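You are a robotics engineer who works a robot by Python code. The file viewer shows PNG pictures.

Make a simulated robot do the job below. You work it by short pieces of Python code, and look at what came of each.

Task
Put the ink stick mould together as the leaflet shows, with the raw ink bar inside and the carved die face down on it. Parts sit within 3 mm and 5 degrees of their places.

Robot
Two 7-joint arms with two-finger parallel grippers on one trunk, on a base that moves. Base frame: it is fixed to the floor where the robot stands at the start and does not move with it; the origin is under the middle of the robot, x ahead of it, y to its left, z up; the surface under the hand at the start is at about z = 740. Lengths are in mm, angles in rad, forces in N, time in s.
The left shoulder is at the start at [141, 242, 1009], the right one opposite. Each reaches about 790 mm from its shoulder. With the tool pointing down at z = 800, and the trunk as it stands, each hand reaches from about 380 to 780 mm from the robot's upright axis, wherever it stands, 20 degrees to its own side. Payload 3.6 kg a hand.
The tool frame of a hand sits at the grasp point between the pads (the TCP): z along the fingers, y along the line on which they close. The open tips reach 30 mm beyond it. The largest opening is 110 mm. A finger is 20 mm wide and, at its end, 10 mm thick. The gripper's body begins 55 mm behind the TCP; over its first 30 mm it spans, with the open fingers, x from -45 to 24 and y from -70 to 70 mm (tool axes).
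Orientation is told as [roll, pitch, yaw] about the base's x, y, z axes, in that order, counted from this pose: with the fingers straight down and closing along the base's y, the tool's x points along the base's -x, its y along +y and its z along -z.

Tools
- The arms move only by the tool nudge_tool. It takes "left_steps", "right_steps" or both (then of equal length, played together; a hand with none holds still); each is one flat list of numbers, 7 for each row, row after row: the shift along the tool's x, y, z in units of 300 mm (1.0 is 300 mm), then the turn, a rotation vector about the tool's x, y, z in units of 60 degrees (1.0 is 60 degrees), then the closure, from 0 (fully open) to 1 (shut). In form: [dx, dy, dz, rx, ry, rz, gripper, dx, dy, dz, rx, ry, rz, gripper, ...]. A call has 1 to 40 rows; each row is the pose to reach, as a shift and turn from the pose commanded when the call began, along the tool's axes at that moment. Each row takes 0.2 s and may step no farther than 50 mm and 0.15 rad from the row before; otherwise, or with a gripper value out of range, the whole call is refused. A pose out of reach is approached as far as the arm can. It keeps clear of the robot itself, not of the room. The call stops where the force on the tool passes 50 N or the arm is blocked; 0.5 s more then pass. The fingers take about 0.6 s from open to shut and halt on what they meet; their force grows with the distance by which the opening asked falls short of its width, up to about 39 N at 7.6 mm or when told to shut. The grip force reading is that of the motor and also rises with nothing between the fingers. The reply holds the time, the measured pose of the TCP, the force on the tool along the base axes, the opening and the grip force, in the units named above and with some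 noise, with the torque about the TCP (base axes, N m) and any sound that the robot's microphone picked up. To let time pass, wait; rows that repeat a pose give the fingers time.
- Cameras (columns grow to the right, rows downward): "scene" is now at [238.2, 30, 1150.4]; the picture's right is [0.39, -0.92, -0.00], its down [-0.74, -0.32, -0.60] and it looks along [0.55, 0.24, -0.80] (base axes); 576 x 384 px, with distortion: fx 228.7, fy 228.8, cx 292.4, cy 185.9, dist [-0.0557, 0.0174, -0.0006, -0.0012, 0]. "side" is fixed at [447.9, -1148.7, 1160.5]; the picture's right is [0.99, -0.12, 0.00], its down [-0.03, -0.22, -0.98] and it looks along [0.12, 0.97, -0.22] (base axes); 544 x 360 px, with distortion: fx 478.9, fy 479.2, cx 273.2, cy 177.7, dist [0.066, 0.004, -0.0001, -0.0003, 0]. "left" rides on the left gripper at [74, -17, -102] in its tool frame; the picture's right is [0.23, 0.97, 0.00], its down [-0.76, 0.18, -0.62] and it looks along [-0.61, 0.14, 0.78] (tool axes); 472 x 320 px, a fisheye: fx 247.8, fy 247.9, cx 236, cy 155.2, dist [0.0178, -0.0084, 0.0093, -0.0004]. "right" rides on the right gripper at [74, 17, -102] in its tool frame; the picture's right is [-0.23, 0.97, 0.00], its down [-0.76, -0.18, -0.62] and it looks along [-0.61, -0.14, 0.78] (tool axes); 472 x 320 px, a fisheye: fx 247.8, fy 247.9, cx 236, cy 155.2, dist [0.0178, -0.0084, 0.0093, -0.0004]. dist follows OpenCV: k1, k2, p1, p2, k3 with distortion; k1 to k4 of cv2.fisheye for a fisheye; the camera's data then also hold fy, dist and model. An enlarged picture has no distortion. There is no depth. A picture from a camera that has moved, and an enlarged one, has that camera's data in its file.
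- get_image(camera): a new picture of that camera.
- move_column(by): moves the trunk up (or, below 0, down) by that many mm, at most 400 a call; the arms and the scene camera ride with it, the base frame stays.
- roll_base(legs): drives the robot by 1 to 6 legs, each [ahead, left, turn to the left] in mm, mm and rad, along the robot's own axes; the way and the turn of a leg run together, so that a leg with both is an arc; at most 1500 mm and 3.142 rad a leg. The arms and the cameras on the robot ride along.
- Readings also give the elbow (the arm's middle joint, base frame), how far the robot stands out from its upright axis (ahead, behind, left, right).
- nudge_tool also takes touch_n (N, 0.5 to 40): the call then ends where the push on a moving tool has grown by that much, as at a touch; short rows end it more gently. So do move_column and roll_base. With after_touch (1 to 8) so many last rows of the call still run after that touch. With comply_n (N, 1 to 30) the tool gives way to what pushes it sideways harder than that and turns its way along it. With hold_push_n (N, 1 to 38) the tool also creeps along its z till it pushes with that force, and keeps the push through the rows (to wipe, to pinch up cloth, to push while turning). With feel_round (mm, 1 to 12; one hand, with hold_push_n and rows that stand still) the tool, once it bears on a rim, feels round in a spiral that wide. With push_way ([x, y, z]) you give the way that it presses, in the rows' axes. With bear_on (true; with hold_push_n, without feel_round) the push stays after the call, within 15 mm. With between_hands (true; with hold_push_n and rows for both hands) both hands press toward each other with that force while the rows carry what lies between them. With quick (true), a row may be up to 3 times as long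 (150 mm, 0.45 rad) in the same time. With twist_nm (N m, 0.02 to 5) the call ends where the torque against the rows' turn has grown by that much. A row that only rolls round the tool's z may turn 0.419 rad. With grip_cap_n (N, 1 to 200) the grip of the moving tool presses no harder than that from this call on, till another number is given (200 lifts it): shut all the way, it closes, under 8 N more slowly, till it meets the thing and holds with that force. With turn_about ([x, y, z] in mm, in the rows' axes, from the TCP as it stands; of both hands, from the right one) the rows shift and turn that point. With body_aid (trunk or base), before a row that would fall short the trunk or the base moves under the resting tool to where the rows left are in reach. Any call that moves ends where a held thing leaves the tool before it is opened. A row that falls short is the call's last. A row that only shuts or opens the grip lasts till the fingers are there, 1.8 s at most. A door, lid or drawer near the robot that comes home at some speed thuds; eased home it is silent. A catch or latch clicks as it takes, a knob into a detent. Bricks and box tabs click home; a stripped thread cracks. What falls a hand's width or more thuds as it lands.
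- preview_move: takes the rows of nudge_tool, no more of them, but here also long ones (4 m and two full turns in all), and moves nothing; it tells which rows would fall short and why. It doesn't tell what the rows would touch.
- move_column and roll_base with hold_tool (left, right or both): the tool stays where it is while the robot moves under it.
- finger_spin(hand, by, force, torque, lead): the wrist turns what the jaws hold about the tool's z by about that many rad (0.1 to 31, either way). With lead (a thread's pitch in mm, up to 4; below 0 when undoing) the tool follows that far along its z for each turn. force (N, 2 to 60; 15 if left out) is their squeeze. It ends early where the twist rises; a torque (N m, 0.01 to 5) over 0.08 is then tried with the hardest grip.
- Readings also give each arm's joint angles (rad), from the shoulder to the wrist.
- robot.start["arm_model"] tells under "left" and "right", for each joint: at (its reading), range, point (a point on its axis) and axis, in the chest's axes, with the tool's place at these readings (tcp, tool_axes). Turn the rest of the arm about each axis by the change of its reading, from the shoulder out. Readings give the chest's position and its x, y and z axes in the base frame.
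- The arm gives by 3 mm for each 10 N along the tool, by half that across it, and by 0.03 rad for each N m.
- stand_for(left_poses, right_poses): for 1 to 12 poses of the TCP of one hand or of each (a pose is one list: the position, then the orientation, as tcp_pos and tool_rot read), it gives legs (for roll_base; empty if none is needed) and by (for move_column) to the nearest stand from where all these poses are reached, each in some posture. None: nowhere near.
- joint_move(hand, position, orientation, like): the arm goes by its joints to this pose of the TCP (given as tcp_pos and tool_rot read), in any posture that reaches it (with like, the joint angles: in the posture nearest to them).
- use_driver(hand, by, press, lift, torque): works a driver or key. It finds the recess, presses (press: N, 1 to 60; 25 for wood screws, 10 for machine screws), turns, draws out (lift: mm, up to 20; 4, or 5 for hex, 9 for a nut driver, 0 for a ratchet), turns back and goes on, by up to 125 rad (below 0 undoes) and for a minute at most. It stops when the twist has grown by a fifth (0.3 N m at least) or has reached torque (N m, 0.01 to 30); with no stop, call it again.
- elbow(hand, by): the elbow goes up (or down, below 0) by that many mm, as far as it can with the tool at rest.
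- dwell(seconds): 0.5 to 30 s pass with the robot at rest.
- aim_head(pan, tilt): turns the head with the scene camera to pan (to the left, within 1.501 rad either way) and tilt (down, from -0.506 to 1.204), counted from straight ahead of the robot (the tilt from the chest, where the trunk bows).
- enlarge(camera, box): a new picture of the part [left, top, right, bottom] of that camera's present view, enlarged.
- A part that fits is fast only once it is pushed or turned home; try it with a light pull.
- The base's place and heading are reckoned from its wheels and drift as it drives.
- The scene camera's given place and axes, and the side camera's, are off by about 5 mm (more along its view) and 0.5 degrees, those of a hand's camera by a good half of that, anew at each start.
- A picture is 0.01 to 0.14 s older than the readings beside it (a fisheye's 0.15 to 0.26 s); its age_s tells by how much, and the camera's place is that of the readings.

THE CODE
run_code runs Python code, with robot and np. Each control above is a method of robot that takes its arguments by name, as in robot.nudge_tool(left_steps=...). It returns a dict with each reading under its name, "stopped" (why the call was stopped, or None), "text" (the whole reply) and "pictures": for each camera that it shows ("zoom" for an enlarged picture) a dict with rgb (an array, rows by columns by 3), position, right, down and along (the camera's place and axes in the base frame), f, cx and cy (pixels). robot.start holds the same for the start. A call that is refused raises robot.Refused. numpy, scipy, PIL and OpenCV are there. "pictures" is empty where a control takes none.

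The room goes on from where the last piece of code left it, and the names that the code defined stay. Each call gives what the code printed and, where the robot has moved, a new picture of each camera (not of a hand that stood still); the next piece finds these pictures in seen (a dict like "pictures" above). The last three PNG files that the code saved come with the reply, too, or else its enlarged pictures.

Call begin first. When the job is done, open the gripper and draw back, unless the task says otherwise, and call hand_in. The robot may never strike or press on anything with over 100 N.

Request:
begin()

```text
The code runs in /workdir/runs/start0.
time: 0.0
left_tcp_pos: [428.0, 210.9, 981.6]
left_tool_rot: [0.0, 0.0, -0.001]
left_contact_force: [0.5, 0.9, -0.7]
left_torque: [0.01, -0.02, 0.01]
left_gripper_width: 110.2
left_gripper_force: 0.1
left_joint angles: [2.442, 0.929, -1.576, 2.18, 2.81, -2.14, 2.03]
left_elbow: [321.8, 473.7, 1110.8]
right_tcp_pos: [484.8, -127.2, 1061.1]
right_tool_rot: [0.001, 0.0, 0.0]
right_contact_force: [0.6, 0.8, -0.4]
right_torque: [0.0, -0.01, 0.01]
right_gripper_width: 110.0
right_gripper_force: 0.1
right_joint angles: [2.608, 0.553, -1.67, 1.726, -1.703, 2.166, -2.7]
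right_elbow: [360.6, -380.0, 1184.9]
trunk travel left (down, up): [-129.0, 634.0]
robot x, y, heading: [4.4, 3.6, 0.001]
stands out: [540.0, 277.0, 536.0, 446.0]
chest position: [122.9, 0.6, 1014.3]
chest axes: [[0.9402, 0.0, -0.3407], [0.0, 1.0, -0.0001], [0.3407, 0.0, 0.9402]]
head pan, tilt: [0.405, 0.93]
at 0 s; pictures: scene, right, left, side
```

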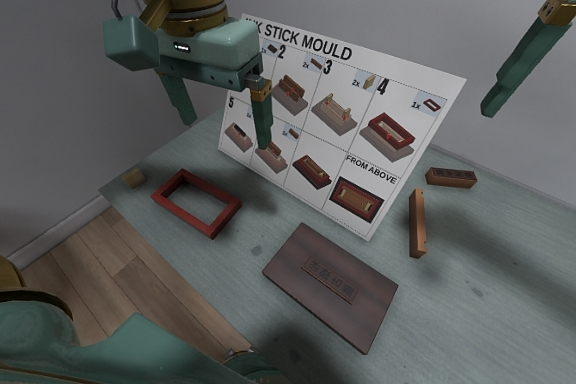

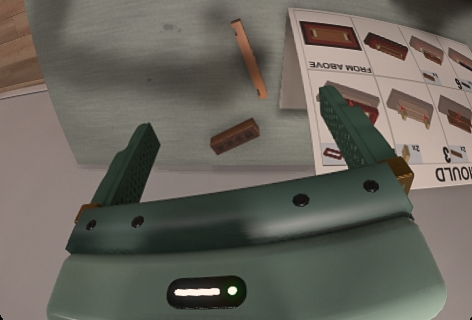

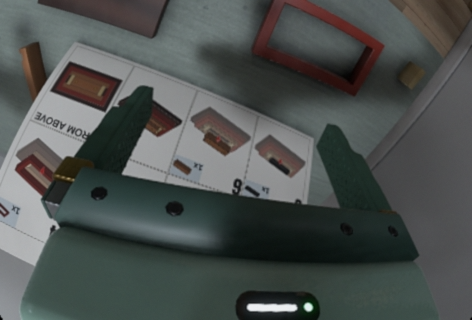

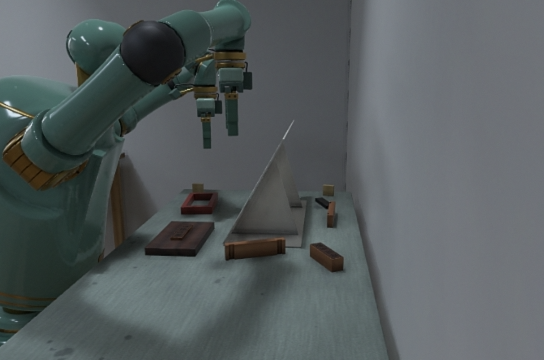

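```python
import json
print(robot.start.keys())
print({k:(v if k!='rgb' else v.shape) for k,v in robot.start['pictures']['scene'].items()})
print(robot.start['arm_model'])
r=robot.enlarge(camera='scene',box=[210,10,480,250])
print(r['text'])
r=robot.enlarge(camera='side',box=[130,160,380,290])
r=robot.enlarge(camera='scene',box=[250,210,420,360])
```

```text
dict_keys(['stopped', 'text', 'time', 'left_tcp_pos', 'left_tool_rot', 'left_contact_force', 'left_torque', 'left_gripper_width', 'left_gripper_force', 'left_joint angles', 'left_elbow', 'right_tcp_pos', 'right_tool_rot', 'right_contact_force', 'right_torque', 'right_gripper_width', 'right_gripper_force', 'right_joint angles', 'right_elbow', 'trunk travel left (down, up)', 'robot x, y, heading', 'stands out', 'chest position', 'chest axes', 'head pan, tilt', 'pictures', 'arm_model'])
{'position': array([ 238.2,   30. , 1150.4]), 'right': array([ 3.935e-01, -9.193e-01, -2.000e-04]), 'down': array([-0.7371, -0.3153, -0.5977]), 'along': array([ 0.5494,  0.2353, -0.8017]), 'f': 228.7, 'cx': 292.4, 'cy': 185.9, 'fy': 228.8, 'dist': array([-0.0557,  0.0174, -0.0006, -0.0012,  0.    ]), 'model': 'radial', 'age_s': 0.051, 'rgb': (384, 576, 3)}
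{'left': {'at': [2.44241, 0.92852, -1.57586, 2.17957, 2.80981, -2.13942, 2.03052], 'range': [[-1.15192, 2.96706], [-0.40143, 2.56563], [-2.56563, 2.56563], [0.03491, 2.51327], [-2.86234, 2.86234], [-2.86234, 2.86234], [-3.00197, 3.00197]], 'point': [[19.2, 173.6, 0.1], [19.2, 241.7, 0.1], [55.3, 316.6, 43.0], [154.5, 474.0, 161.0], [191.3, 395.7, 204.1], [231.5, 209.8, 250.7], [250.3, 209.8, 199.0]], 'axis': [[0.0, -1.0, 0.0], [-0.7658, 0.0, 0.6431], [-0.3852, -0.8007, -0.4588], [0.7632, 0.0031, -0.6461], [-0.2054, 0.9493, -0.2381], [-0.9004, 0.3836, 0.2054], [-0.341, 0.0001, 0.9401]], 'slides': [False, False, False, False, False, False, False], 'tcp': [296.3, 209.8, 72.1], 'tool_axes': [[-0.9401, -0.0009, -0.341], [-0.0008, 1.0, -0.0004], [0.341, -0.0001, -0.9401]]}, 'right': {'at': [2.60822, 0.55362, -1.66958, 1.72613, -1.70379, 2.16648, -2.7002], 'range': [[-1.15192, 2.96706], [-0.40143, 2.56563], [-2.56563, 2.56563], [0.03491, 2.51327], [-2.86234, 2.86234], [-2.86234, 2.86234], [-3.00197, 3.00197]], 'point': [[19.2, -173.7, 0.1], [19.2, -241.8, 0.1], [59.7, -291.0, 68.7], [164.2, -381.1, 240.4], [204.0, -307.9, 289.3], [258.8, -128.2, 344.6], [277.5, -128.2, 292.9]], 'axis': [[0.0, -1.0, 0.0], [0.8615, 0.0, -0.5078], [0.432, -0.5258, 0.7328], [-0.8309, 0.0839, 0.55], [0.2796, 0.9177, 0.2824], [-0.1777, 0.7827, -0.5965], [0.3405, -0.0002, -0.9402]], 'slides': [False, False, False, False, False, False, False], 'tcp': [323.5, -128.2, 166.0], 'tool_axes': [[-0.9402, -0.0003, -0.3405], [-0.0003, 1.0, -0.0003], [0.3405, -0.0002, -0.9402]]}}
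1.53 times; it has an f, cx and cy of its own
at 0 s; pictures: 002_zoom.png, 003_zoom.png, 004_zoom.png
```

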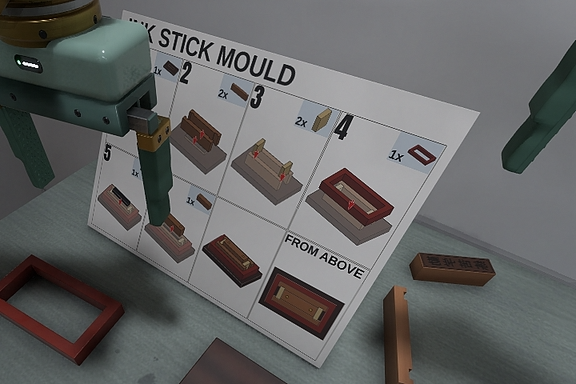

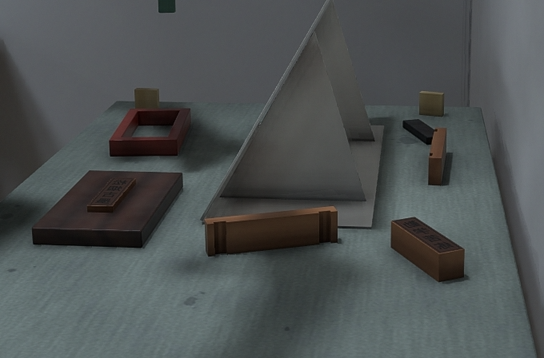

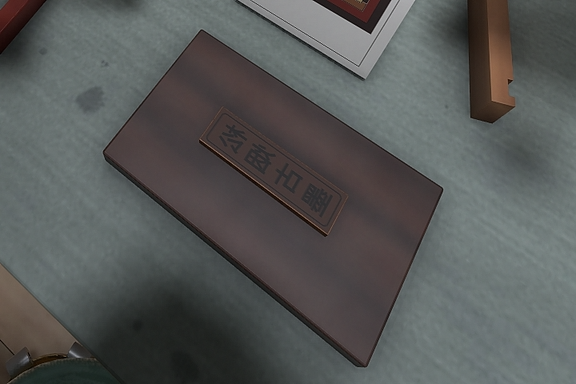

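```python
r=robot.enlarge(camera='scene',box=[265,40,375,140])
r=robot.enlarge(camera='scene',box=[345,70,455,170])
r=robot.enlarge(camera='scene',box=[285,140,405,230])
```

```text
at 0 s; pictures: 005_zoom.png, 006_zoom.png, 007_zoom.png
```

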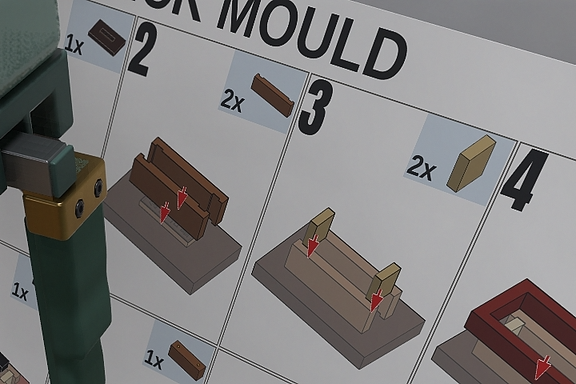

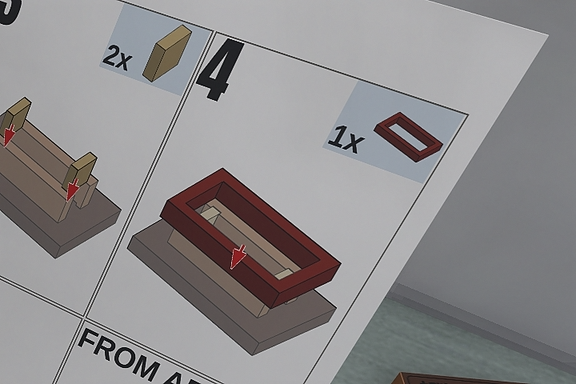

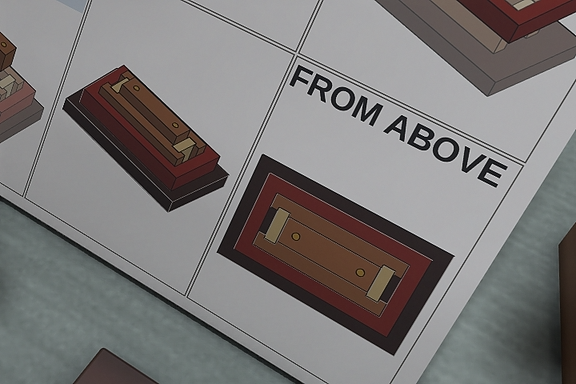

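```python
import cv2, time
from scipy.spatial.transform import Rotation as Rot
from PIL import Image
np.set_printoptions(precision=3,suppress=True,linewidth=160)
R0=np.diag([-1.,1,-1])
def rpy2R(r): return Rot.from_euler('xyz',r).as_matrix()@R0
def R2rpy(R): return Rot.from_matrix(R@R0).as_euler('xyz')
S=dict(robot.start)
GR={'left':0.0,'right':0.0}
def upd(r):
    for k,v in r.items():
        if k not in('pictures',): S[k]=v
    return r
def pose(h): return np.array(S[h+'_tcp_pos'],float), rpy2R(S[h+'_tool_rot'])
def st(h):
    print(h,'pos',np.array(S[h+'_tcp_pos']),'rot',np.array(S[h+'_tool_rot']),'F',np.array(S[h+'_contact_force']),'T',np.array(S[h+'_torque']),'w',S[h+'_gripper_width'],'gf',S[h+'_gripper_force'],'stop',S['stopped'])
def mkrows(h,wps,step=40,astep=0.12,g=None,hold=0):
    p0,Ra=pose(h); rows=[]; pp,Rp=p0,Ra
    g=GR[h] if g is None else g
    for p,R in wps:
        p=pp if p is None else np.array(p,float); R=Rp if R is None else R
        rv=Rot.from_matrix(Rp.T@R).as_rotvec()
        n=max(1,int(np.ceil(max(np.linalg.norm(p-pp)/step,np.linalg.norm(rv)/astep))))
        for i in range(1,n+1):
            t=i/n; pi=pp+(p-pp)*t; Ri=Rp@Rot.from_rotvec(rv*t).as_matrix()
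            rows.append(list(Ra.T@(pi-p0)/300)+list(Rot.from_matrix(Ra.T@Ri).as_rotvec()/(np.pi/3))+[g])
        pp,Rp=p,R
    rows+= [rows[-1]]*hold
    return rows
def flat(rows): return [float(x) for r in rows for x in r]
def mv(h,p=None,R=None,step=40,astep=0.12,g=None,hold=0,wps=None,quiet=False,**kw):
    rows=mkrows(h,wps or [(p,R)],step,astep,g,hold)
    if g is not None: GR[h]=g
    assert len(rows)<=40,len(rows)
    r=upd(robot.nudge_tool(**{h+'_steps':flat(rows)},**kw))
    if not quiet: st(h)
    return r
def prev(h,p=None,R=None,wps=None):
    rows=mkrows(h,wps or [(p,R)],100,0.3)
    r=robot.preview_move(**{h+'_steps':flat(rows)})
    print(r['text']); return r
def grip(h,g,n=3,**kw):
    GR[h]=g
    r=upd(robot.nudge_tool(**{h+'_steps':[0,0,0,0,0,0,g]*n},**kw)); st(h); return r
def K(c): return np.array([[c['f'],0,c['cx']],[0,c.get('fy',c['f']),c['cy']],[0,0,1.]])
def CR(c): return np.array([c['right'],c['down'],c['along']],float)
def ray(c,uv):
    uv=np.array(uv,float).reshape(-1,1,2)
    d=c.get('dist'); m=c.get('model')
    if d is None: n=((uv-[c['cx'],c['cy']])/[c['f'],c.get('fy',c['f'])])
    elif m=='radial': n=cv2.undistortPoints(uv,K(c),np.array(d,float))
    else: n=cv2.fisheye.undistortPoints(uv,K(c),np.array(d,float))
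    n=n.reshape(-1,2); v=np.c_[n,np.ones(len(n))]@CR(c)
    return v/np.linalg.norm(v,axis=1)[:,None]
def onz(c,uv,z):
    v=ray(c,uv); o=np.array(c['position'],float)
    return o+v*((z-o[2])/v[:,2])[:,None]
def proj(c,P):
    P=np.array(P,float).reshape(-1,3); Q=(P-np.array(c['position']))@CR(c).T
    d=c.get('dist'); m=c.get('model')
    if d is None: return Q[:,:2]/Q[:,2:]*[c['f'],c.get('fy',c['f'])]+[c['cx'],c['cy']]
    if m=='radial': return cv2.projectPoints(Q,np.zeros(3),np.zeros(3),K(c),np.array(d,float))[0].reshape(-1,2)
    return cv2.fisheye.projectPoints(Q.reshape(-1,1,3),np.zeros(3),np.zeros(3),K(c),np.array(d,float))[0].reshape(-1,2)
def tri(obs):
    A=np.zeros((3,3));b=np.zeros(3)
    for c,uv in obs:
        v=ray(c,uv)[0]; M=np.eye(3)-np.outer(v,v); A+=M; b+=M@np.array(c['position'])
    P=np.linalg.solve(A,b)
    return P,[float(np.linalg.norm(np.cross(P-np.array(c['position']),ray(c,uv)[0]))) for c,uv in obs]
Z={}
def zoom(cam,box,name=None):
    r=robot.enlarge(camera=cam,box=[int(b) for b in box]); c=r['pictures']['zoom']
    if name: Z[name]=c
    return c
def rp(yaw=0,pitch=0,roll=0): return rpy2R([roll,pitch,yaw])
c=robot.start['pictures']['scene']
print(onz(c,[[302,223],[398,284],[366,354],[262,273]],758))
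print(onz(c,[[133,183],[416,255],[450,187],[213,238],[369,241],[218,149]],740))
r=mv('left',[440,330,1080],rp())
print(r['text'])
print(r['pictures']['left'].keys(), r['pictures']['left']['model'])
z=zoom('scene',[215,10,475,250]); print({k:v for k,v in z.items() if k!='rgb'})
```

```text
[[433.002  93.47  758.   ]
 [390.182 -94.437 758.   ]
 [275.981 -67.019 758.   ]
 [319.44  120.28  758.   ]]
[[ 382.162  492.038  740.   ]
 [ 462.563 -123.996  740.   ]
 [ 658.282 -182.506  740.   ]
 [ 344.094  241.803  740.   ]
 [ 456.219  -36.177  740.   ]
 [ 552.81   371.976  740.   ]]
left pos [ 432.2  251.3 1015.3] rot [-0.001 -0.003  0.006] F [ 1.  -0.5  0.4] T [-0.03 -0.01 -0.01] w 110.2 gf 0.1 stop None
time: 1.2
left_tcp_pos: [432.2, 251.3, 1015.3]
left_tool_rot: [-0.001, -0.003, 0.006]
left_contact_force: [1.0, -0.5, 0.4]
left_torque: [-0.03, -0.01, -0.01]
left_gripper_width: 110.2
left_gripper_force: 0.1
left_joint angles: [2.965, 0.946, -2.112, 2.094, 2.871, -1.97, 1.653]
left_elbow: [255.6, 480.4, 1175.7]
left hand out of reach, approached as far as the arm can: row 2 (row 2: joint 1, 5 at its end (1 is at the shoulder); short by 25.0 mm and 0.0 rad)
right_tcp_pos: [484.7, -127.5, 1061.2]
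right_tool_rot: [0.001, 0.0, 0.0]
right_contact_force: [0.0, -0.4, -0.8]
right_torque: [-0.01, -0.02, 0.0]
right_gripper_width: 110.0
right_gripper_force: 0.0
right_joint angles: [2.615, 0.553, -1.669, 1.724, -1.703, 2.171, -2.704]
right_elbow: [359.5, -381.5, 1182.9]
left joints allow a turn about the tool's z of: [4.712, -1.222]
trunk travel left (down, up): [-129.0, 634.0]
robot x, y, heading: [4.4, 3.6, 0.001]
stands out: [540.0, 277.0, 553.0, 446.0]
chest position: [123.2, 0.6, 1014.3]
chest axes: [[0.9395, 0.0001, -0.3427], [-0.0001, 1.0, 0.0001], [0.3427, 0.0, 0.9395]]
head pan, tilt: [0.405, 0.93]
Traceback (most recent call last):
  File "code3", line 82, in <module>
    print(r['pictures']['left'].keys(), r['pictures']['left']['model'])
          ~~~~~~~~~~~~~^^^^^^^^
KeyError: 'left'
at 1 s; pictures: scene, left, side
```

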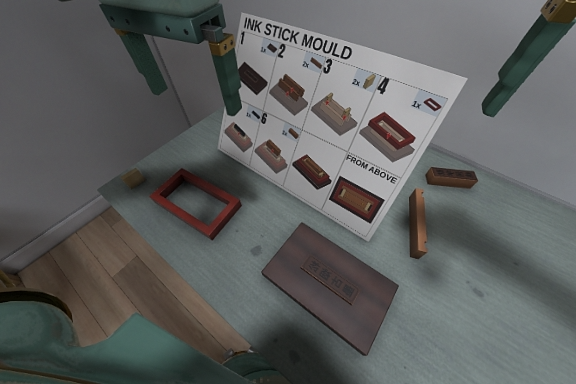

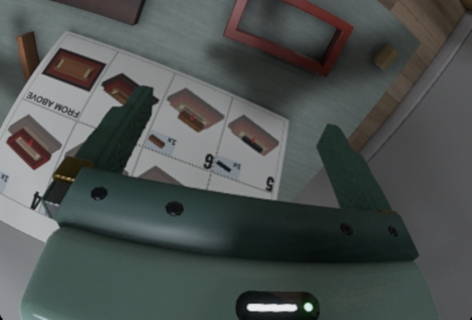

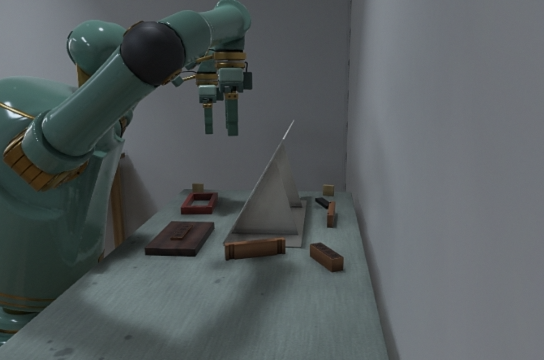

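```python
print({k:v for k,v in seen['left'].items() if k!='rgb'})
z=zoom('scene',[230,30,320,115]); print({k:v for k,v in z.items() if k!='rgb'})
z=zoom('scene',[215,100,305,180]);
z=zoom('scene',[322,168,394,228]);
```

```text
{'position': array([ 358.9,  233.2, 1117.3]), 'right': array([-0.235,  0.972,  0.   ]), 'down': array([0.757, 0.183, 0.627]), 'along': array([ 0.61 ,  0.147, -0.779]), 'f': 247.8, 'cx': 236.0, 'cy': 155.2, 'fy': 247.9, 'dist': array([ 0.018, -0.008,  0.009, -0.   ]), 'model': 'fisheye', 'age_s': 0.213}
{'position': array([ 239. ,   29.9, 1148.8]), 'right': array([ 0.394, -0.919, -0.   ]), 'down': array([-0.737, -0.315, -0.598]), 'along': array([ 0.549,  0.235, -0.802]), 'f': 993.2, 'cx': 364.8, 'cy': 693.3, 'age_s': 0.047}
at 1 s; pictures: 010_zoom.png, 011_zoom.png, 012_zoom.png
```

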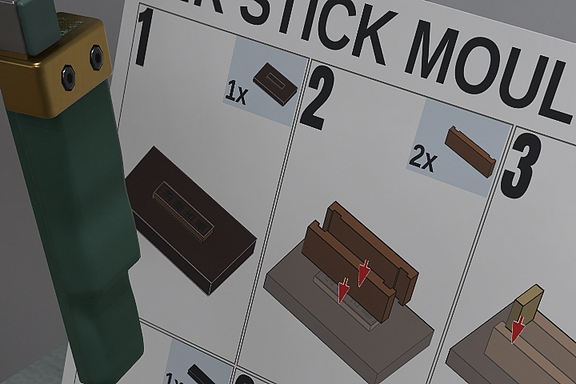

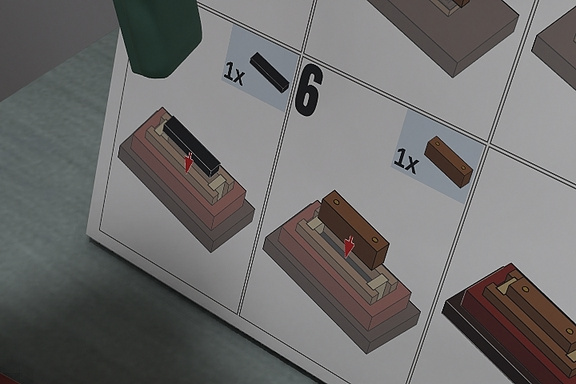

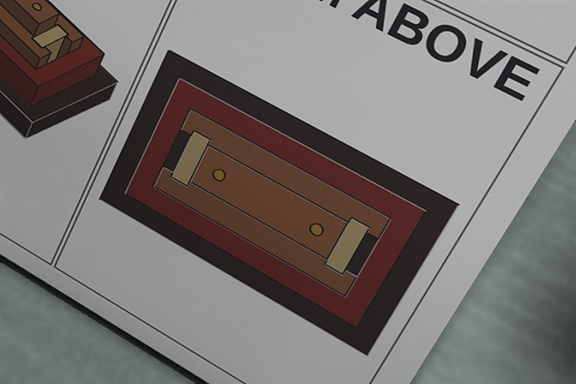

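```python
z=zoom('scene',[395,155,491,265],'sA')
z=zoom('side',[215,225,355,285],'sideA')
z=zoom('side',[290,175,360,235],'sideB')
```

```text
at 1 s; pictures: 013_zoom.png, 014_zoom.png, 015_zoom.png
```

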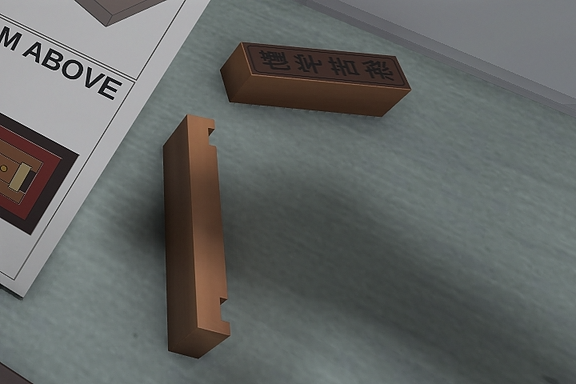

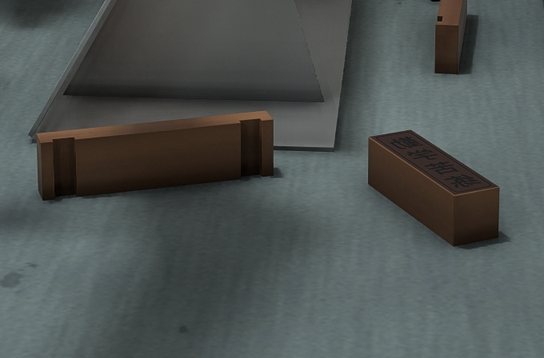

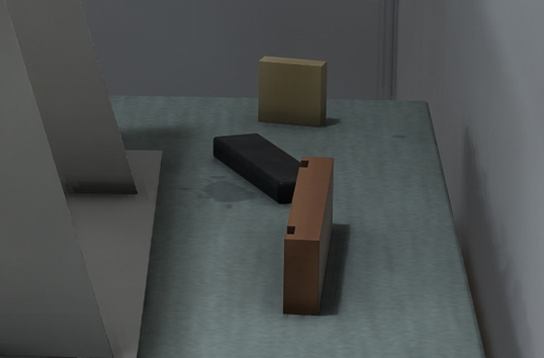

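```python
z=zoom('scene',[110,155,250,245],'sC')
z=zoom('side',[135,175,235,265],'sideC')
z=zoom('right',[190,10,290,165],'rA')
```

```text
at 1 s; pictures: 016_zoom.png, 017_zoom.png, 018_zoom.png
```

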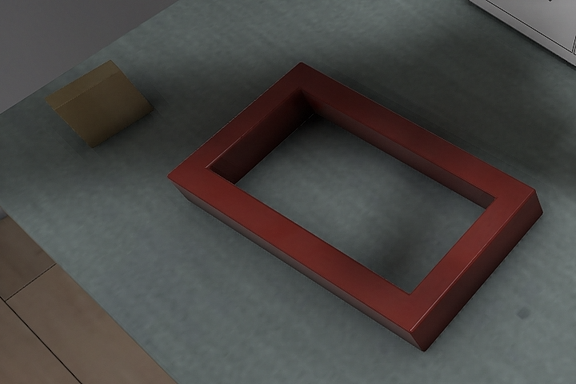

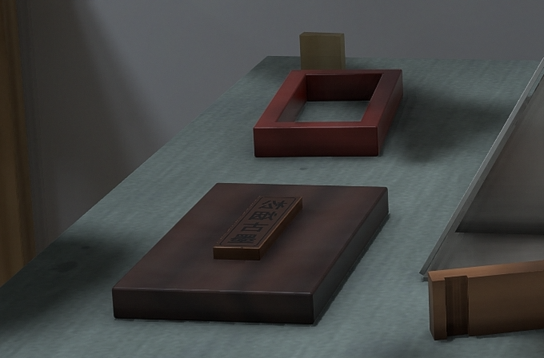

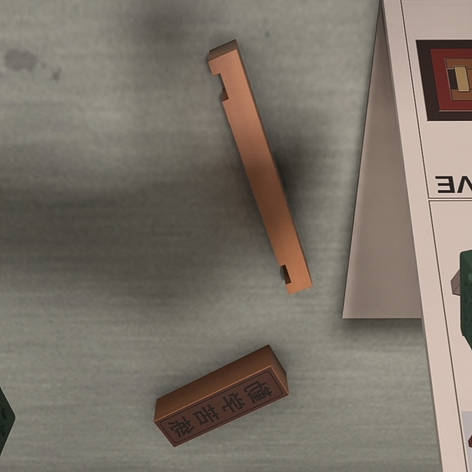

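```python
print('cheekA')
for a,b,c in [((198,329),(38,138),(236,50)),((231,334),(42,142),(208,60)),((188,114),(266,111),(312,287)),((213,121),(273,117),(289,294))]:
    print(tri([(Z['sA'],a),(Z['sideA'],b),(Z['rA'],c)]))
print('die')
for a,b,c in [((241,42),(411,130),(289,395)),((251,74),(369,137),(270,361)),((411,90),(454,196),(156,420)),((395,55),(499,188),(174,446))]:
    print(tri([(Z['sA'],a),(Z['sideA'],b),(Z['rA'],c)]))
print('die bottom',tri([(Z['sA'],(385,116)),(Z['sideA'],(454,246))]),tri([(Z['sA'],(230,101)),(Z['sideA'],(369,184))]))
print('frame')
for a,b in [((411,333),(253,127)),((535,190),(378,126)),((301,62),(402,69)),((167,177),(290,70)),((425,351),(255,156))]:
    print(tri([(Z['sC'],a),(Z['sideC'],b)]))
print('behind')
print(onz(Z['sideB'],[[283,313],[320,315],[259,122],[325,126],[214,156],[281,202],[427,102],[481,357],[161,151]],740))
print(onz(Z['sideC'],[[113,318],[313,324],[388,212],[302,69],[345,70],[266,56],[0,288]],740))
print(onz(seen['side'],[[345,190],[360,245],[385,359],[340,5]],740))
```

```text
cheekA
(array([ 461.121, -115.883,  770.349]), [4.718143097127147, 2.50395944992791, 2.8051290626636236])
(array([ 462.719, -130.501,  773.321]), [4.282202574726996, 2.753665183217388, 2.07255772051276])
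(array([598.015, -97.467, 774.211]), [4.896095103333283, 2.684012883890719, 2.4463405991512257])
(array([ 599.312, -112.047,  774.779]), [5.891620625608394, 3.7980539648588127, 2.349982998005724])
die
(array([ 680.035, -125.973,  768.523]), [5.356779270356832, 3.417071052709415, 2.0060733975588194])
(array([ 652.166, -133.697,  767.935]), [4.068919016196321, 4.355717146750598, 0.3087258520926472])
(array([ 680.736, -226.533,  767.682]), [6.073939805433381, 4.172704596109524, 2.3315683736588633])
(array([ 707.789, -219.355,  768.071]), [5.155890130207422, 4.011484389931132, 1.3535946504231002])
die bottom (array([ 680.206, -229.446,  739.6  ]), [4.850256029820857, 4.850256029820797]) (array([ 652.679, -134.19 ,  738.941]), [4.1572690318762255, 4.157269031876139])
frame
(array([339.819, 239.   , 762.186]), [0.1844448752973758, 0.18444487529744677])
(array([430.843, 227.886, 762.284]), [1.3538314449246351, 1.353831444924667])
(array([451.153, 392.657, 763.667]), [0.050548772715824974, 0.05054877271603742])
(array([360.316, 403.681, 763.362]), [1.153791990829487, 1.1537919908295395])
(array([340.464, 239.476, 739.656]), [0.01382474604648806, 0.01382474604646419])
behind
[[742.046  66.785 740.   ]
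 [758.082  62.005 740.   ]
 [805.628 399.232 740.   ]
 [840.834 386.094 740.   ]
 [765.381 331.53  740.   ]
 [781.577 240.77  740.   ]
 [913.294 432.017 740.   ]
 [813.964  -1.709 740.   ]
 [738.594 345.052 740.   ]]
[[279.567 -75.289 740.   ]
 [395.294 -98.521 740.   ]
 [438.535  97.022 740.   ]
 [364.459 494.97  740.   ]
 [401.872 486.938 740.   ]
 [330.398 545.951 740.   ]
 [205.012 -17.834 740.   ]]
[[  900.748   463.781   740.   ]
 [  792.142   -72.65    740.   ]
 [  689.338  -532.451   740.   ]
 [ -427.833 -4565.46    740.   ]]
at 1 s; pictures: none, as the robot has not moved
```

```python
c=seen['scene']; s=seen['side']
print('leaflet top',tri([(c,(467,78)),(s,(282,139))]),tri([(c,(241,12)),(s,(293,121))]))
print('wall left',onz(c,[[5,268],[105,207]],0))
ims=[]
for pan,tilt in [(1.3,0.6),(-1.3,0.6),(0,0.5)]:
    upd(robot.aim_head(pan=pan,tilt=tilt))
    r=robot.get_image(camera='scene'); Z['look%.1f'%pan]=r['pictures']['scene']
    Image.fromarray(r['pictures']['scene']['rgb']).save('look%.1f.png'%pan)
```

```text
leaflet top (array([ 598.002,  -69.458, 1001.782]), [2.466252614760511, 2.4662526147605144]) (array([ 689.797,  332.177, 1002.4  ]), [0.6734854871401974, 0.673485487140253])
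wall left [[ -31.726 1507.941    0.   ]
 [ 436.245 1342.129    0.   ]]
at 7 s; pictures: scene, side, look1.3.png, look-1.3.png, look0.0.png
```

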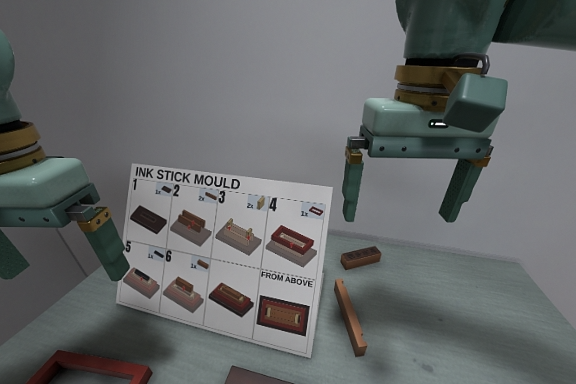

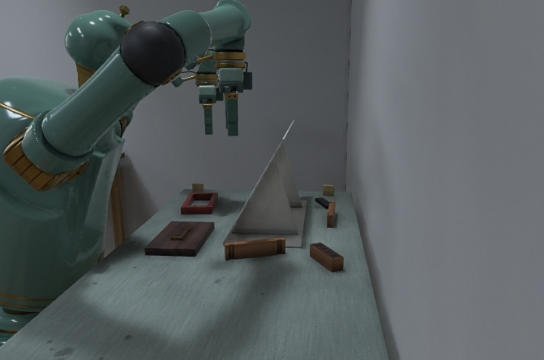

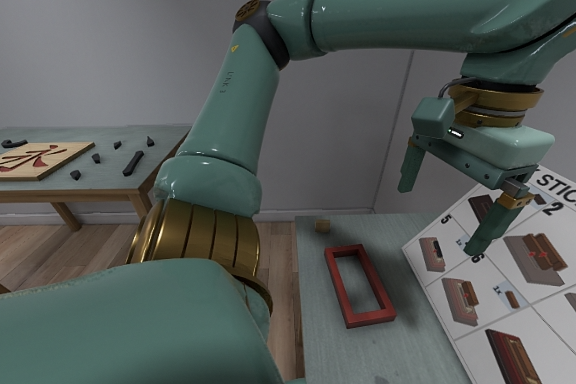

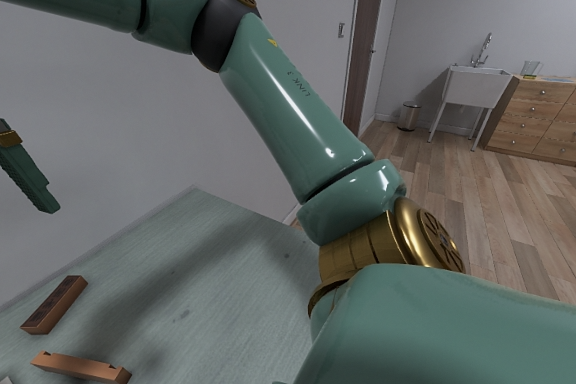

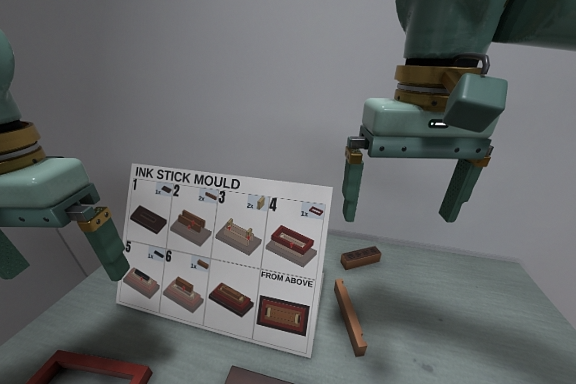

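```python
for i in range(3):
    r=upd(robot.move_column(by=100,hold_tool='both'))
    print(r['stopped'],r['chest position'],r['chest axes'][0],r['stands out'],r['left_tcp_pos'],r['left_elbow'],r['left_joint angles'],r['trunk travel left (down, up)'])
upd(robot.aim_head(pan=0.2,tilt=0.8))
print(r['text'])
```

```text
None [80.0, -0.2, 1114.6] [0.9753, 0.0, -0.2208] [541.0, 277.0, 554.0, 449.0] [432.3, 251.4, 1013.2] [256.6, 479.5, 1240.0] [2.557, 0.942, -2.162, 2.119, 2.475, -1.691, 1.536] [-229.0, 534.0]
None [45.0, -0.1, 1215.0] [0.9923, 0.0, -0.1238] [542.0, 278.0, 544.0, 444.0] [433.2, 251.5, 1013.6] [263.6, 470.0, 1296.1] [2.178, 0.885, -2.201, 2.028, 2.157, -1.452, 1.443] [-329.0, 434.0]
None [20.4, 1.2, 1316.7] [0.9984, 0.0, -0.0567] [542.0, 278.0, 525.0, 432.0] [432.8, 251.1, 1013.2] [276.2, 448.1, 1348.0] [1.845, 0.789, -2.234, 1.859, 1.916, -1.227, 1.363] [-429.0, 334.0]
time: 13.8
left_tcp_pos: [432.8, 251.1, 1013.2]
left_tool_rot: [0.001, -0.003, 0.006]
left_contact_force: [-0.4, -0.6, 0.0]
left_torque: [0.03, -0.01, 0.01]
left_gripper_width: 110.2
left_gripper_force: 0.1
left_joint angles: [1.845, 0.789, -2.234, 1.859, 1.916, -1.227, 1.363]
left_elbow: [276.2, 448.1, 1348.0]
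right_tcp_pos: [484.2, -127.4, 1060.1]
right_tool_rot: [0.001, 0.001, 0.0]
right_contact_force: [-0.8, -0.1, -0.3]
right_torque: [-0.01, -0.02, 0.0]
right_gripper_width: 110.0
right_gripper_force: 0.1
right_joint angles: [1.717, 0.473, -1.909, 1.587, -1.932, 1.517, -2.496]
right_elbow: [328.0, -356.1, 1329.5]
trunk travel left (down, up): [-429.0, 334.0]
robot x, y, heading: [4.4, 3.6, 0.001]
stands out: [542.0, 278.0, 525.0, 432.0]
chest position: [20.4, 1.2, 1316.7]
chest axes: [[0.9984, 0.0, -0.0567], [0.0, 1.0, 0.0], [0.0567, 0.0, 0.9984]]
head pan, tilt: [0.0, 0.499]
at 15 s; pictures: scene, side
```

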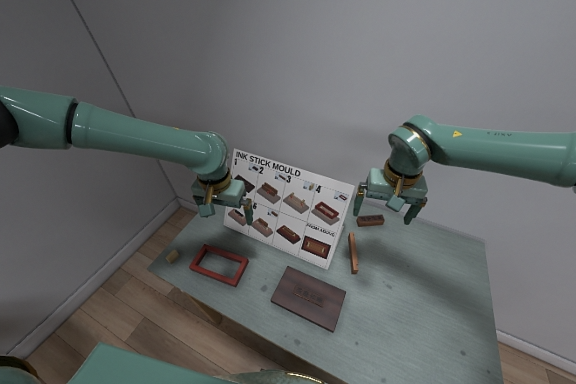

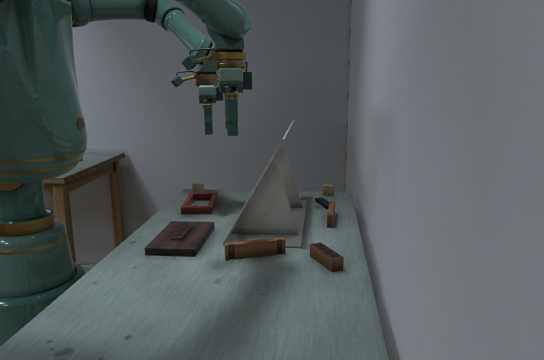

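```python
c=seen['scene']; s=seen['side']; Z['hi']=c; Z['hiside']=s
TH=np.radians(-12.8)
RT=Rot.from_euler('z',TH).as_matrix()
def toT(P): return np.array(P,float)@RT
def frT(P): return np.array(P,float)@RT.T
print('table',toT(onz(c,[[148,269],[345,383],[486,242],[500,380],[400,222]],740)))
print('back wall floor',toT(onz(c,[[505,343],[570,368],[179,211]],0)))
print('left wall floor',toT(onz(c,[[40,337],[120,262]],0)))
print(proj(s,[[4.4,3.6,z] for z in (600,650,700,740,800,900)]))
print(proj(s,[[104.4,-20,z] for z in (600,650,700,740,800,900)]))
z=zoom('scene',[150,260,350,384],'leg')
z=zoom('side',[0,140,150,330],'col')
z=zoom('side',[300,100,420,260],'wall')
```

```text
table [[ 205.446  614.328  740.   ]
 [ 191.643  -65.042  740.   ]
 [ 787.245 -441.133  740.   ]
 [ 352.847 -421.016  740.   ]
 [ 750.488 -131.78   740.   ]]
back wall floor [[  789.388  -944.934     0.   ]
 [  803.603 -1223.413     0.   ]
 [  769.653  1354.74     -0.   ]]
left wall floor [[-243.001 1429.532    0.   ]
 [ 252.492 1412.853    0.   ]]
[[ 34.941 303.397]
 [ 32.926 284.21 ]
 [ 30.825 264.714]
 [ 29.079 248.88 ]
 [ 26.343 224.71 ]
 [ 21.448 183.204]]
[[ 76.071 305.025]
 [ 74.412 285.755]
 [ 72.68  266.176]
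 [ 71.24  250.277]
 [ 68.984 226.008]
 [ 64.945 184.336]]
at 15 s; pictures: 031_zoom.png, 032_zoom.png, 033_zoom.png
```

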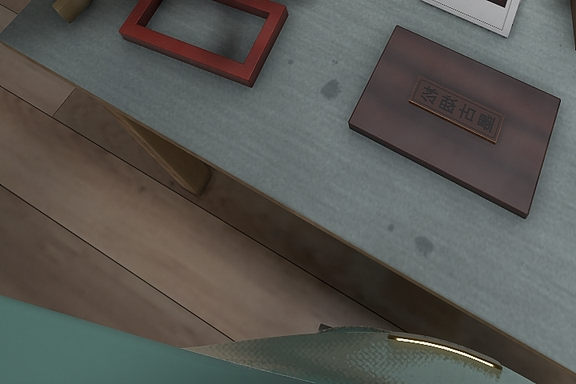

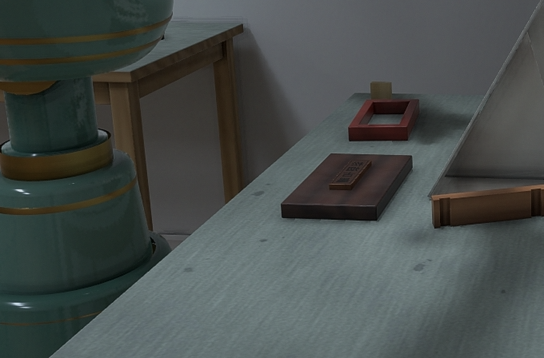

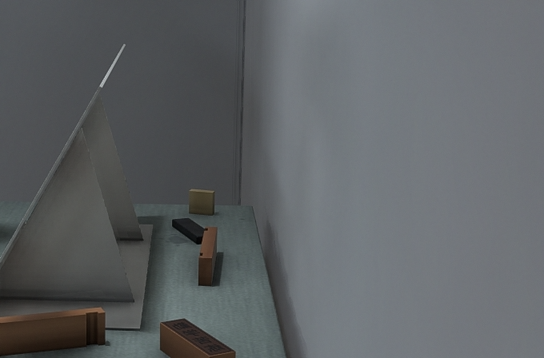

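```python
print('leg',toT(onz(Z['leg'],[[200,197],[210,180],[178,190]],0)))
r=upd(robot.roll_base(legs=[[-200,0,0],[0,0,TH]]))
print(r['text'])
upd(robot.aim_head(pan=0,tilt=1.2))
```

```text
leg [[226.777 558.346   0.   ]
 [259.954 558.412   0.   ]
 [218.544 606.805   0.   ]]
time: 17.8
left_tcp_pos: [277.0, 149.9, 1015.0]
left_tool_rot: [0.002, -0.002, -0.218]
left_contact_force: [0.2, 0.5, 0.1]
left_torque: [0.01, 0.0, 0.01]
left_gripper_width: 110.2
left_gripper_force: 0.0
left_joint angles: [1.848, 0.791, -2.234, 1.861, 1.918, -1.227, 1.363]
left_elbow: [168.0, 373.9, 1351.3]
right_tcp_pos: [242.9, -232.3, 1060.8]
right_tool_rot: [0.0, 0.003, -0.221]
right_contact_force: [-0.5, 0.8, 0.1]
right_torque: [-0.03, -0.01, 0.03]
right_gripper_width: 110.0
right_gripper_force: 0.1
right_joint angles: [1.719, 0.473, -1.908, 1.588, -1.932, 1.517, -2.496]
right_elbow: [41.4, -423.9, 1334.5]
trunk travel left (down, up): [-430.0, 333.0]
robot x, y, heading: [-196.0, -3.3, -0.222]
stands out: [542.0, 316.0, 525.0, 433.0]
chest position: [-179.4, -6.5, 1315.5]
chest axes: [[0.9735, -0.2214, -0.0569], [0.2218, 0.9751, 0.0002], [0.0554, -0.0128, 0.9984]]
head pan, tilt: [0.199, 0.801]
at 19 s; pictures: scene, right, left, side
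```

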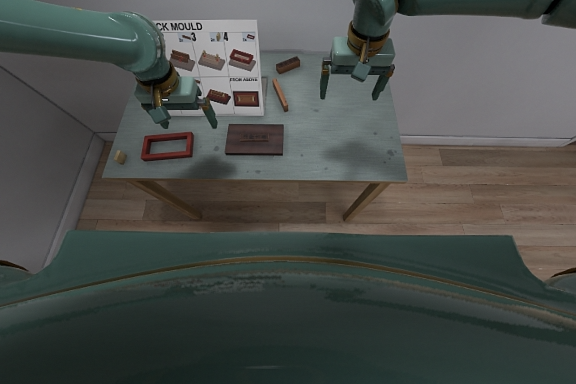

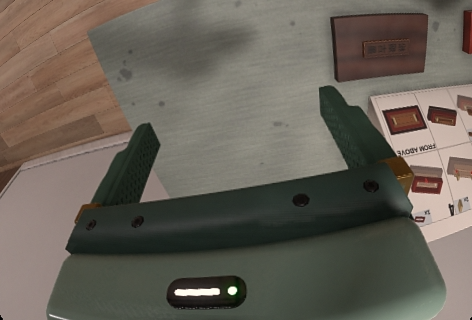

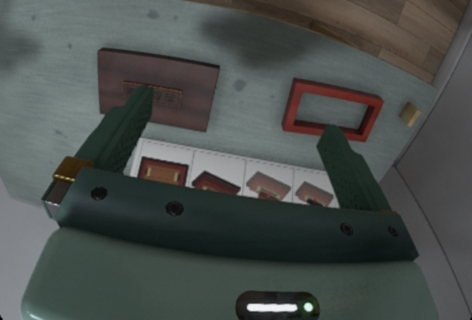

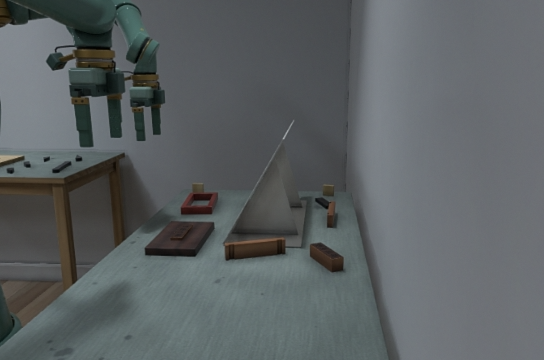

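```python
def RTy(yaw=0,pitch=0,roll=0): return RT@rpy2R([roll,pitch,yaw])
def mvT(h,p=None,yaw=None,pitch=0,roll=0,**kw):
    return mv(h,None if p is None else frT(p),None if yaw is None else RTy(yaw,pitch,roll),**kw)
def poseT(h):
    p,R=pose(h); return toT(p),R2rpy(RT.T@R)
def robT():
    x,y,hd=S['robot x, y, heading']; return toT([x,y,0])[:2],hd-TH
print(robT(),poseT('right'),poseT('left'))
upd(robot.aim_head(pan=0,tilt=0.9))
mvT('right',[250,-150,1040],-1.5)
r=mvT('right',[220,-150,1040],-3.1)
print(r['text'])
```

```text
(array([-190.398,  -46.641]), np.float64(0.0014021442552741847)) (array([ 288.414, -172.181, 1060.9  ]), array([0.   , 0.003, 0.002])) (array([ 237.496,  206.755, 1014.8  ]), array([ 0.002, -0.002,  0.005]))
right pos [ 211.  -203.5 1040.2] rot [ 0.     0.003 -1.73 ] F [ 0.3 -0.1 -0.1] T [-0.01  0.01  0.  ] w 110.0 gf 0.0 stop None
right pos [ 180.8 -192.6 1038.1] rot [0.002 0.002 2.96 ] F [0.5 1.1 0.2] T [-0.02  0.01  0.01] w 110.0 gf 0.0 stop None
time: 26.4
left_tcp_pos: [277.3, 149.0, 1014.8]
left_tool_rot: [0.002, -0.002, -0.218]
left_contact_force: [0.3, 0.6, 0.3]
left_torque: [0.01, -0.02, 0.0]
left_gripper_width: 110.2
left_gripper_force: 0.1
left_joint angles: [1.848, 0.791, -2.234, 1.861, 1.918, -1.227, 1.363]
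left_elbow: [168.0, 373.9, 1351.3]
right_tcp_pos: [180.8, -192.6, 1038.1]
right_tool_rot: [0.002, 0.002, 2.96]
right_contact_force: [0.5, 1.1, 0.2]
right_torque: [-0.02, 0.01, 0.01]
right_gripper_width: 110.0
right_gripper_force: 0.0
right_joint angles: [1.374, 0.532, -1.536, 1.852, -2.407, 1.871, 0.681]
right_elbow: [23.2, -436.9, 1240.1]
right joints allow a turn about the tool's z of: [2.618, -4.014]
trunk travel left (down, up): [-430.0, 333.0]
robot x, y, heading: [-196.0, -3.3, -0.222]
stands out: [516.0, 316.0, 525.0, 433.0]
chest position: [-179.3, -6.2, 1315.4]
chest axes: [[0.9736, -0.221, -0.0569], [0.2213, 0.9752, 0.0], [0.0555, -0.0126, 0.9984]]
head pan, tilt: [0.0, 0.901]
at 26 s; pictures: scene, right, side
```

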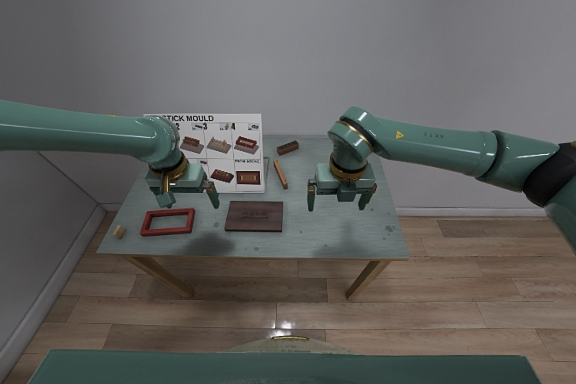

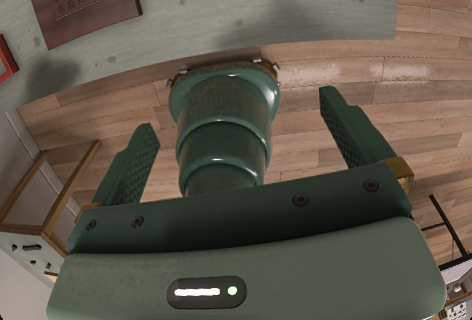

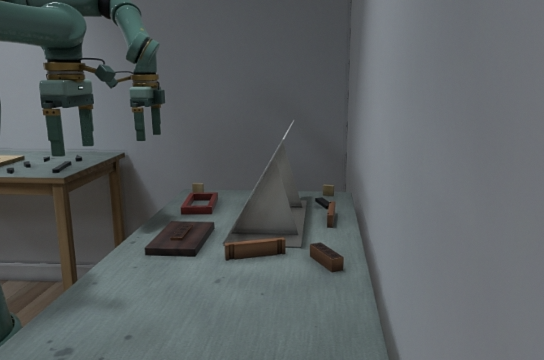

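```python
z=zoom('right',[145,40,305,200],'base')
c=seen['scene']
print('legs',toT(onz(c,[[188,297],[195,291],[350,297],[346,291]],0)))
print('table',toT(onz(c,[[96,252],[409,260],[378,135],[280,135]],740)))
print('wall',toT(onz(c,[[420,215],[540,218],[106,211]],0)))
print('base', toT(onz(seen['right'],[[168,85],[185,65],[262,58],[281,72]],60))-[*robT()[0],0])
print('base', toT(onz(seen['right'],[[168,105],[279,95],[222,72]],250))-[*robT()[0],0])
print('col', toT(onz(seen['right'],[[177,150],[272,140],[222,118]],480))-[*robT()[0],0])
```

```text
legs [[ 230.411  579.875    0.   ]
 [ 265.218  546.151    0.   ]
 [ 234.432 -388.455    0.   ]
 [ 268.773 -369.038    0.   ]]
table [[ 207.427  617.386  740.   ]
 [ 184.861 -425.014  740.   ]
 [ 815.546 -468.778  740.   ]
 [ 811.963   17.127  740.   ]]
wall [[  800.5   -1006.722     0.   ]
 [  766.399 -1943.046     0.   ]
 [  830.565  1392.719     0.   ]]
base [[ 121.609  276.816   60.   ]
 [ 198.199  169.088   60.   ]
 [ 162.589 -175.765   60.   ]
 [  82.775 -252.798   60.   ]]
base [[ 100.955  235.869  250.   ]
 [  58.279 -211.184  250.   ]
 [ 191.33   -10.376  250.   ]]
col [[  30.684  171.676  480.   ]
 [  11.316 -149.158  480.   ]
 [ 121.721   -6.313  480.   ]]
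at 26 s; pictures: 041_zoom.png
```

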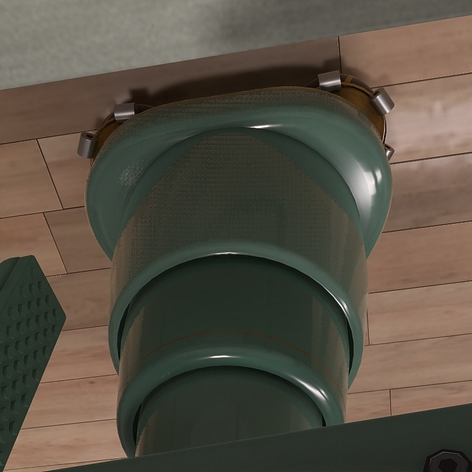

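```python
mvT('right',[250,-150,1040],-1.5)
mvT('right',[260,-170,1040],0)
r=upd(robot.roll_base(legs=[[80,120,0]]))
r=upd(robot.move_column(by=-120,hold_tool='both'))
print(r['text'])
print(robT(),poseT('right'),poseT('left'))
upd(robot.aim_head(pan=0,tilt=0.8))
P=[]
for i in range(8):
    r=robot.get_image(camera='right'); P.append(list(r['pictures']['right']['position'])+list(r['pictures']['right']['along']))
print(np.array(P)); print(r['text'])
```

```text
right pos [ 209.9 -202.2 1042.7] rot [ 0.002 -0.005 -1.717] F [ 0.5  0.4 -0.5] T [-0.01 -0.02  0.  ] w 110.0 gf 0.0 stop None
right pos [ 218.  -224.4 1039.5] rot [ 0.001  0.    -0.218] F [-0.4 -1.2  0. ] T [-0.01 -0.01 -0.03] w 110.0 gf 0.1 stop None
time: 36.7
left_tcp_pos: [377.8, 246.4, 1016.4]
left_tool_rot: [0.001, -0.006, -0.214]
left_contact_force: [-0.1, -0.6, 0.9]
left_torque: [0.01, 0.01, -0.01]
left_gripper_width: 110.2
left_gripper_force: 0.0
left_joint angles: [2.255, 0.899, -2.201, 2.054, 2.215, -1.494, 1.459]
left_elbow: [260.9, 497.2, 1288.6]
right_tcp_pos: [320.0, -126.8, 1040.1]
right_tool_rot: [0.001, -0.001, -0.222]
right_contact_force: [-0.4, 0.1, -0.5]
right_torque: [0.0, 0.02, 0.04]
right_gripper_width: 110.0
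right_gripper_force: 0.0
right_joint angles: [2.023, 0.571, -1.84, 1.866, -1.857, 1.684, -2.41]
right_elbow: [146.1, -356.0, 1273.6]
trunk travel left (down, up): [-310.0, 453.0]
robot x, y, heading: [-95.7, 93.0, -0.222]
stands out: [515.0, 290.0, 546.0, 453.0]
chest position: [-47.1, 84.9, 1194.9]
chest axes: [[0.9659, -0.2177, -0.1401], [0.2199, 0.9755, 0.0], [0.1367, -0.0308, 0.9901]]
head pan, tilt: [0.0, 0.901]
(array([-113.926,   69.487]), np.float64(0.0014021442552741847)) (array([ 340.14 ,  -52.753, 1040.1  ]), array([ 0.001, -0.001,  0.001])) (array([ 313.822,  323.978, 1016.4  ]), array([ 0.001, -0.006,  0.009]))
[[ 252.1    -93.3   1142.1      0.562   -0.271   -0.782]
 [ 252.1    -93.3   1142.1      0.562   -0.271   -0.782]
 [ 252.1    -93.3   1142.1      0.562   -0.271   -0.782]
 [ 252.1    -93.3   1142.1      0.562   -0.271   -0.782]
 [ 252.1    -93.3   1142.1      0.562   -0.271   -0.782]
 [ 252.1    -93.3   1142.1      0.562   -0.271   -0.782]
 [ 252.1    -93.3   1142.1      0.562   -0.271   -0.782]
 [ 252.1    -93.3   1142.1      0.562   -0.271   -0.782]]
taken
at 38 s; pictures: scene, right, left, side
```

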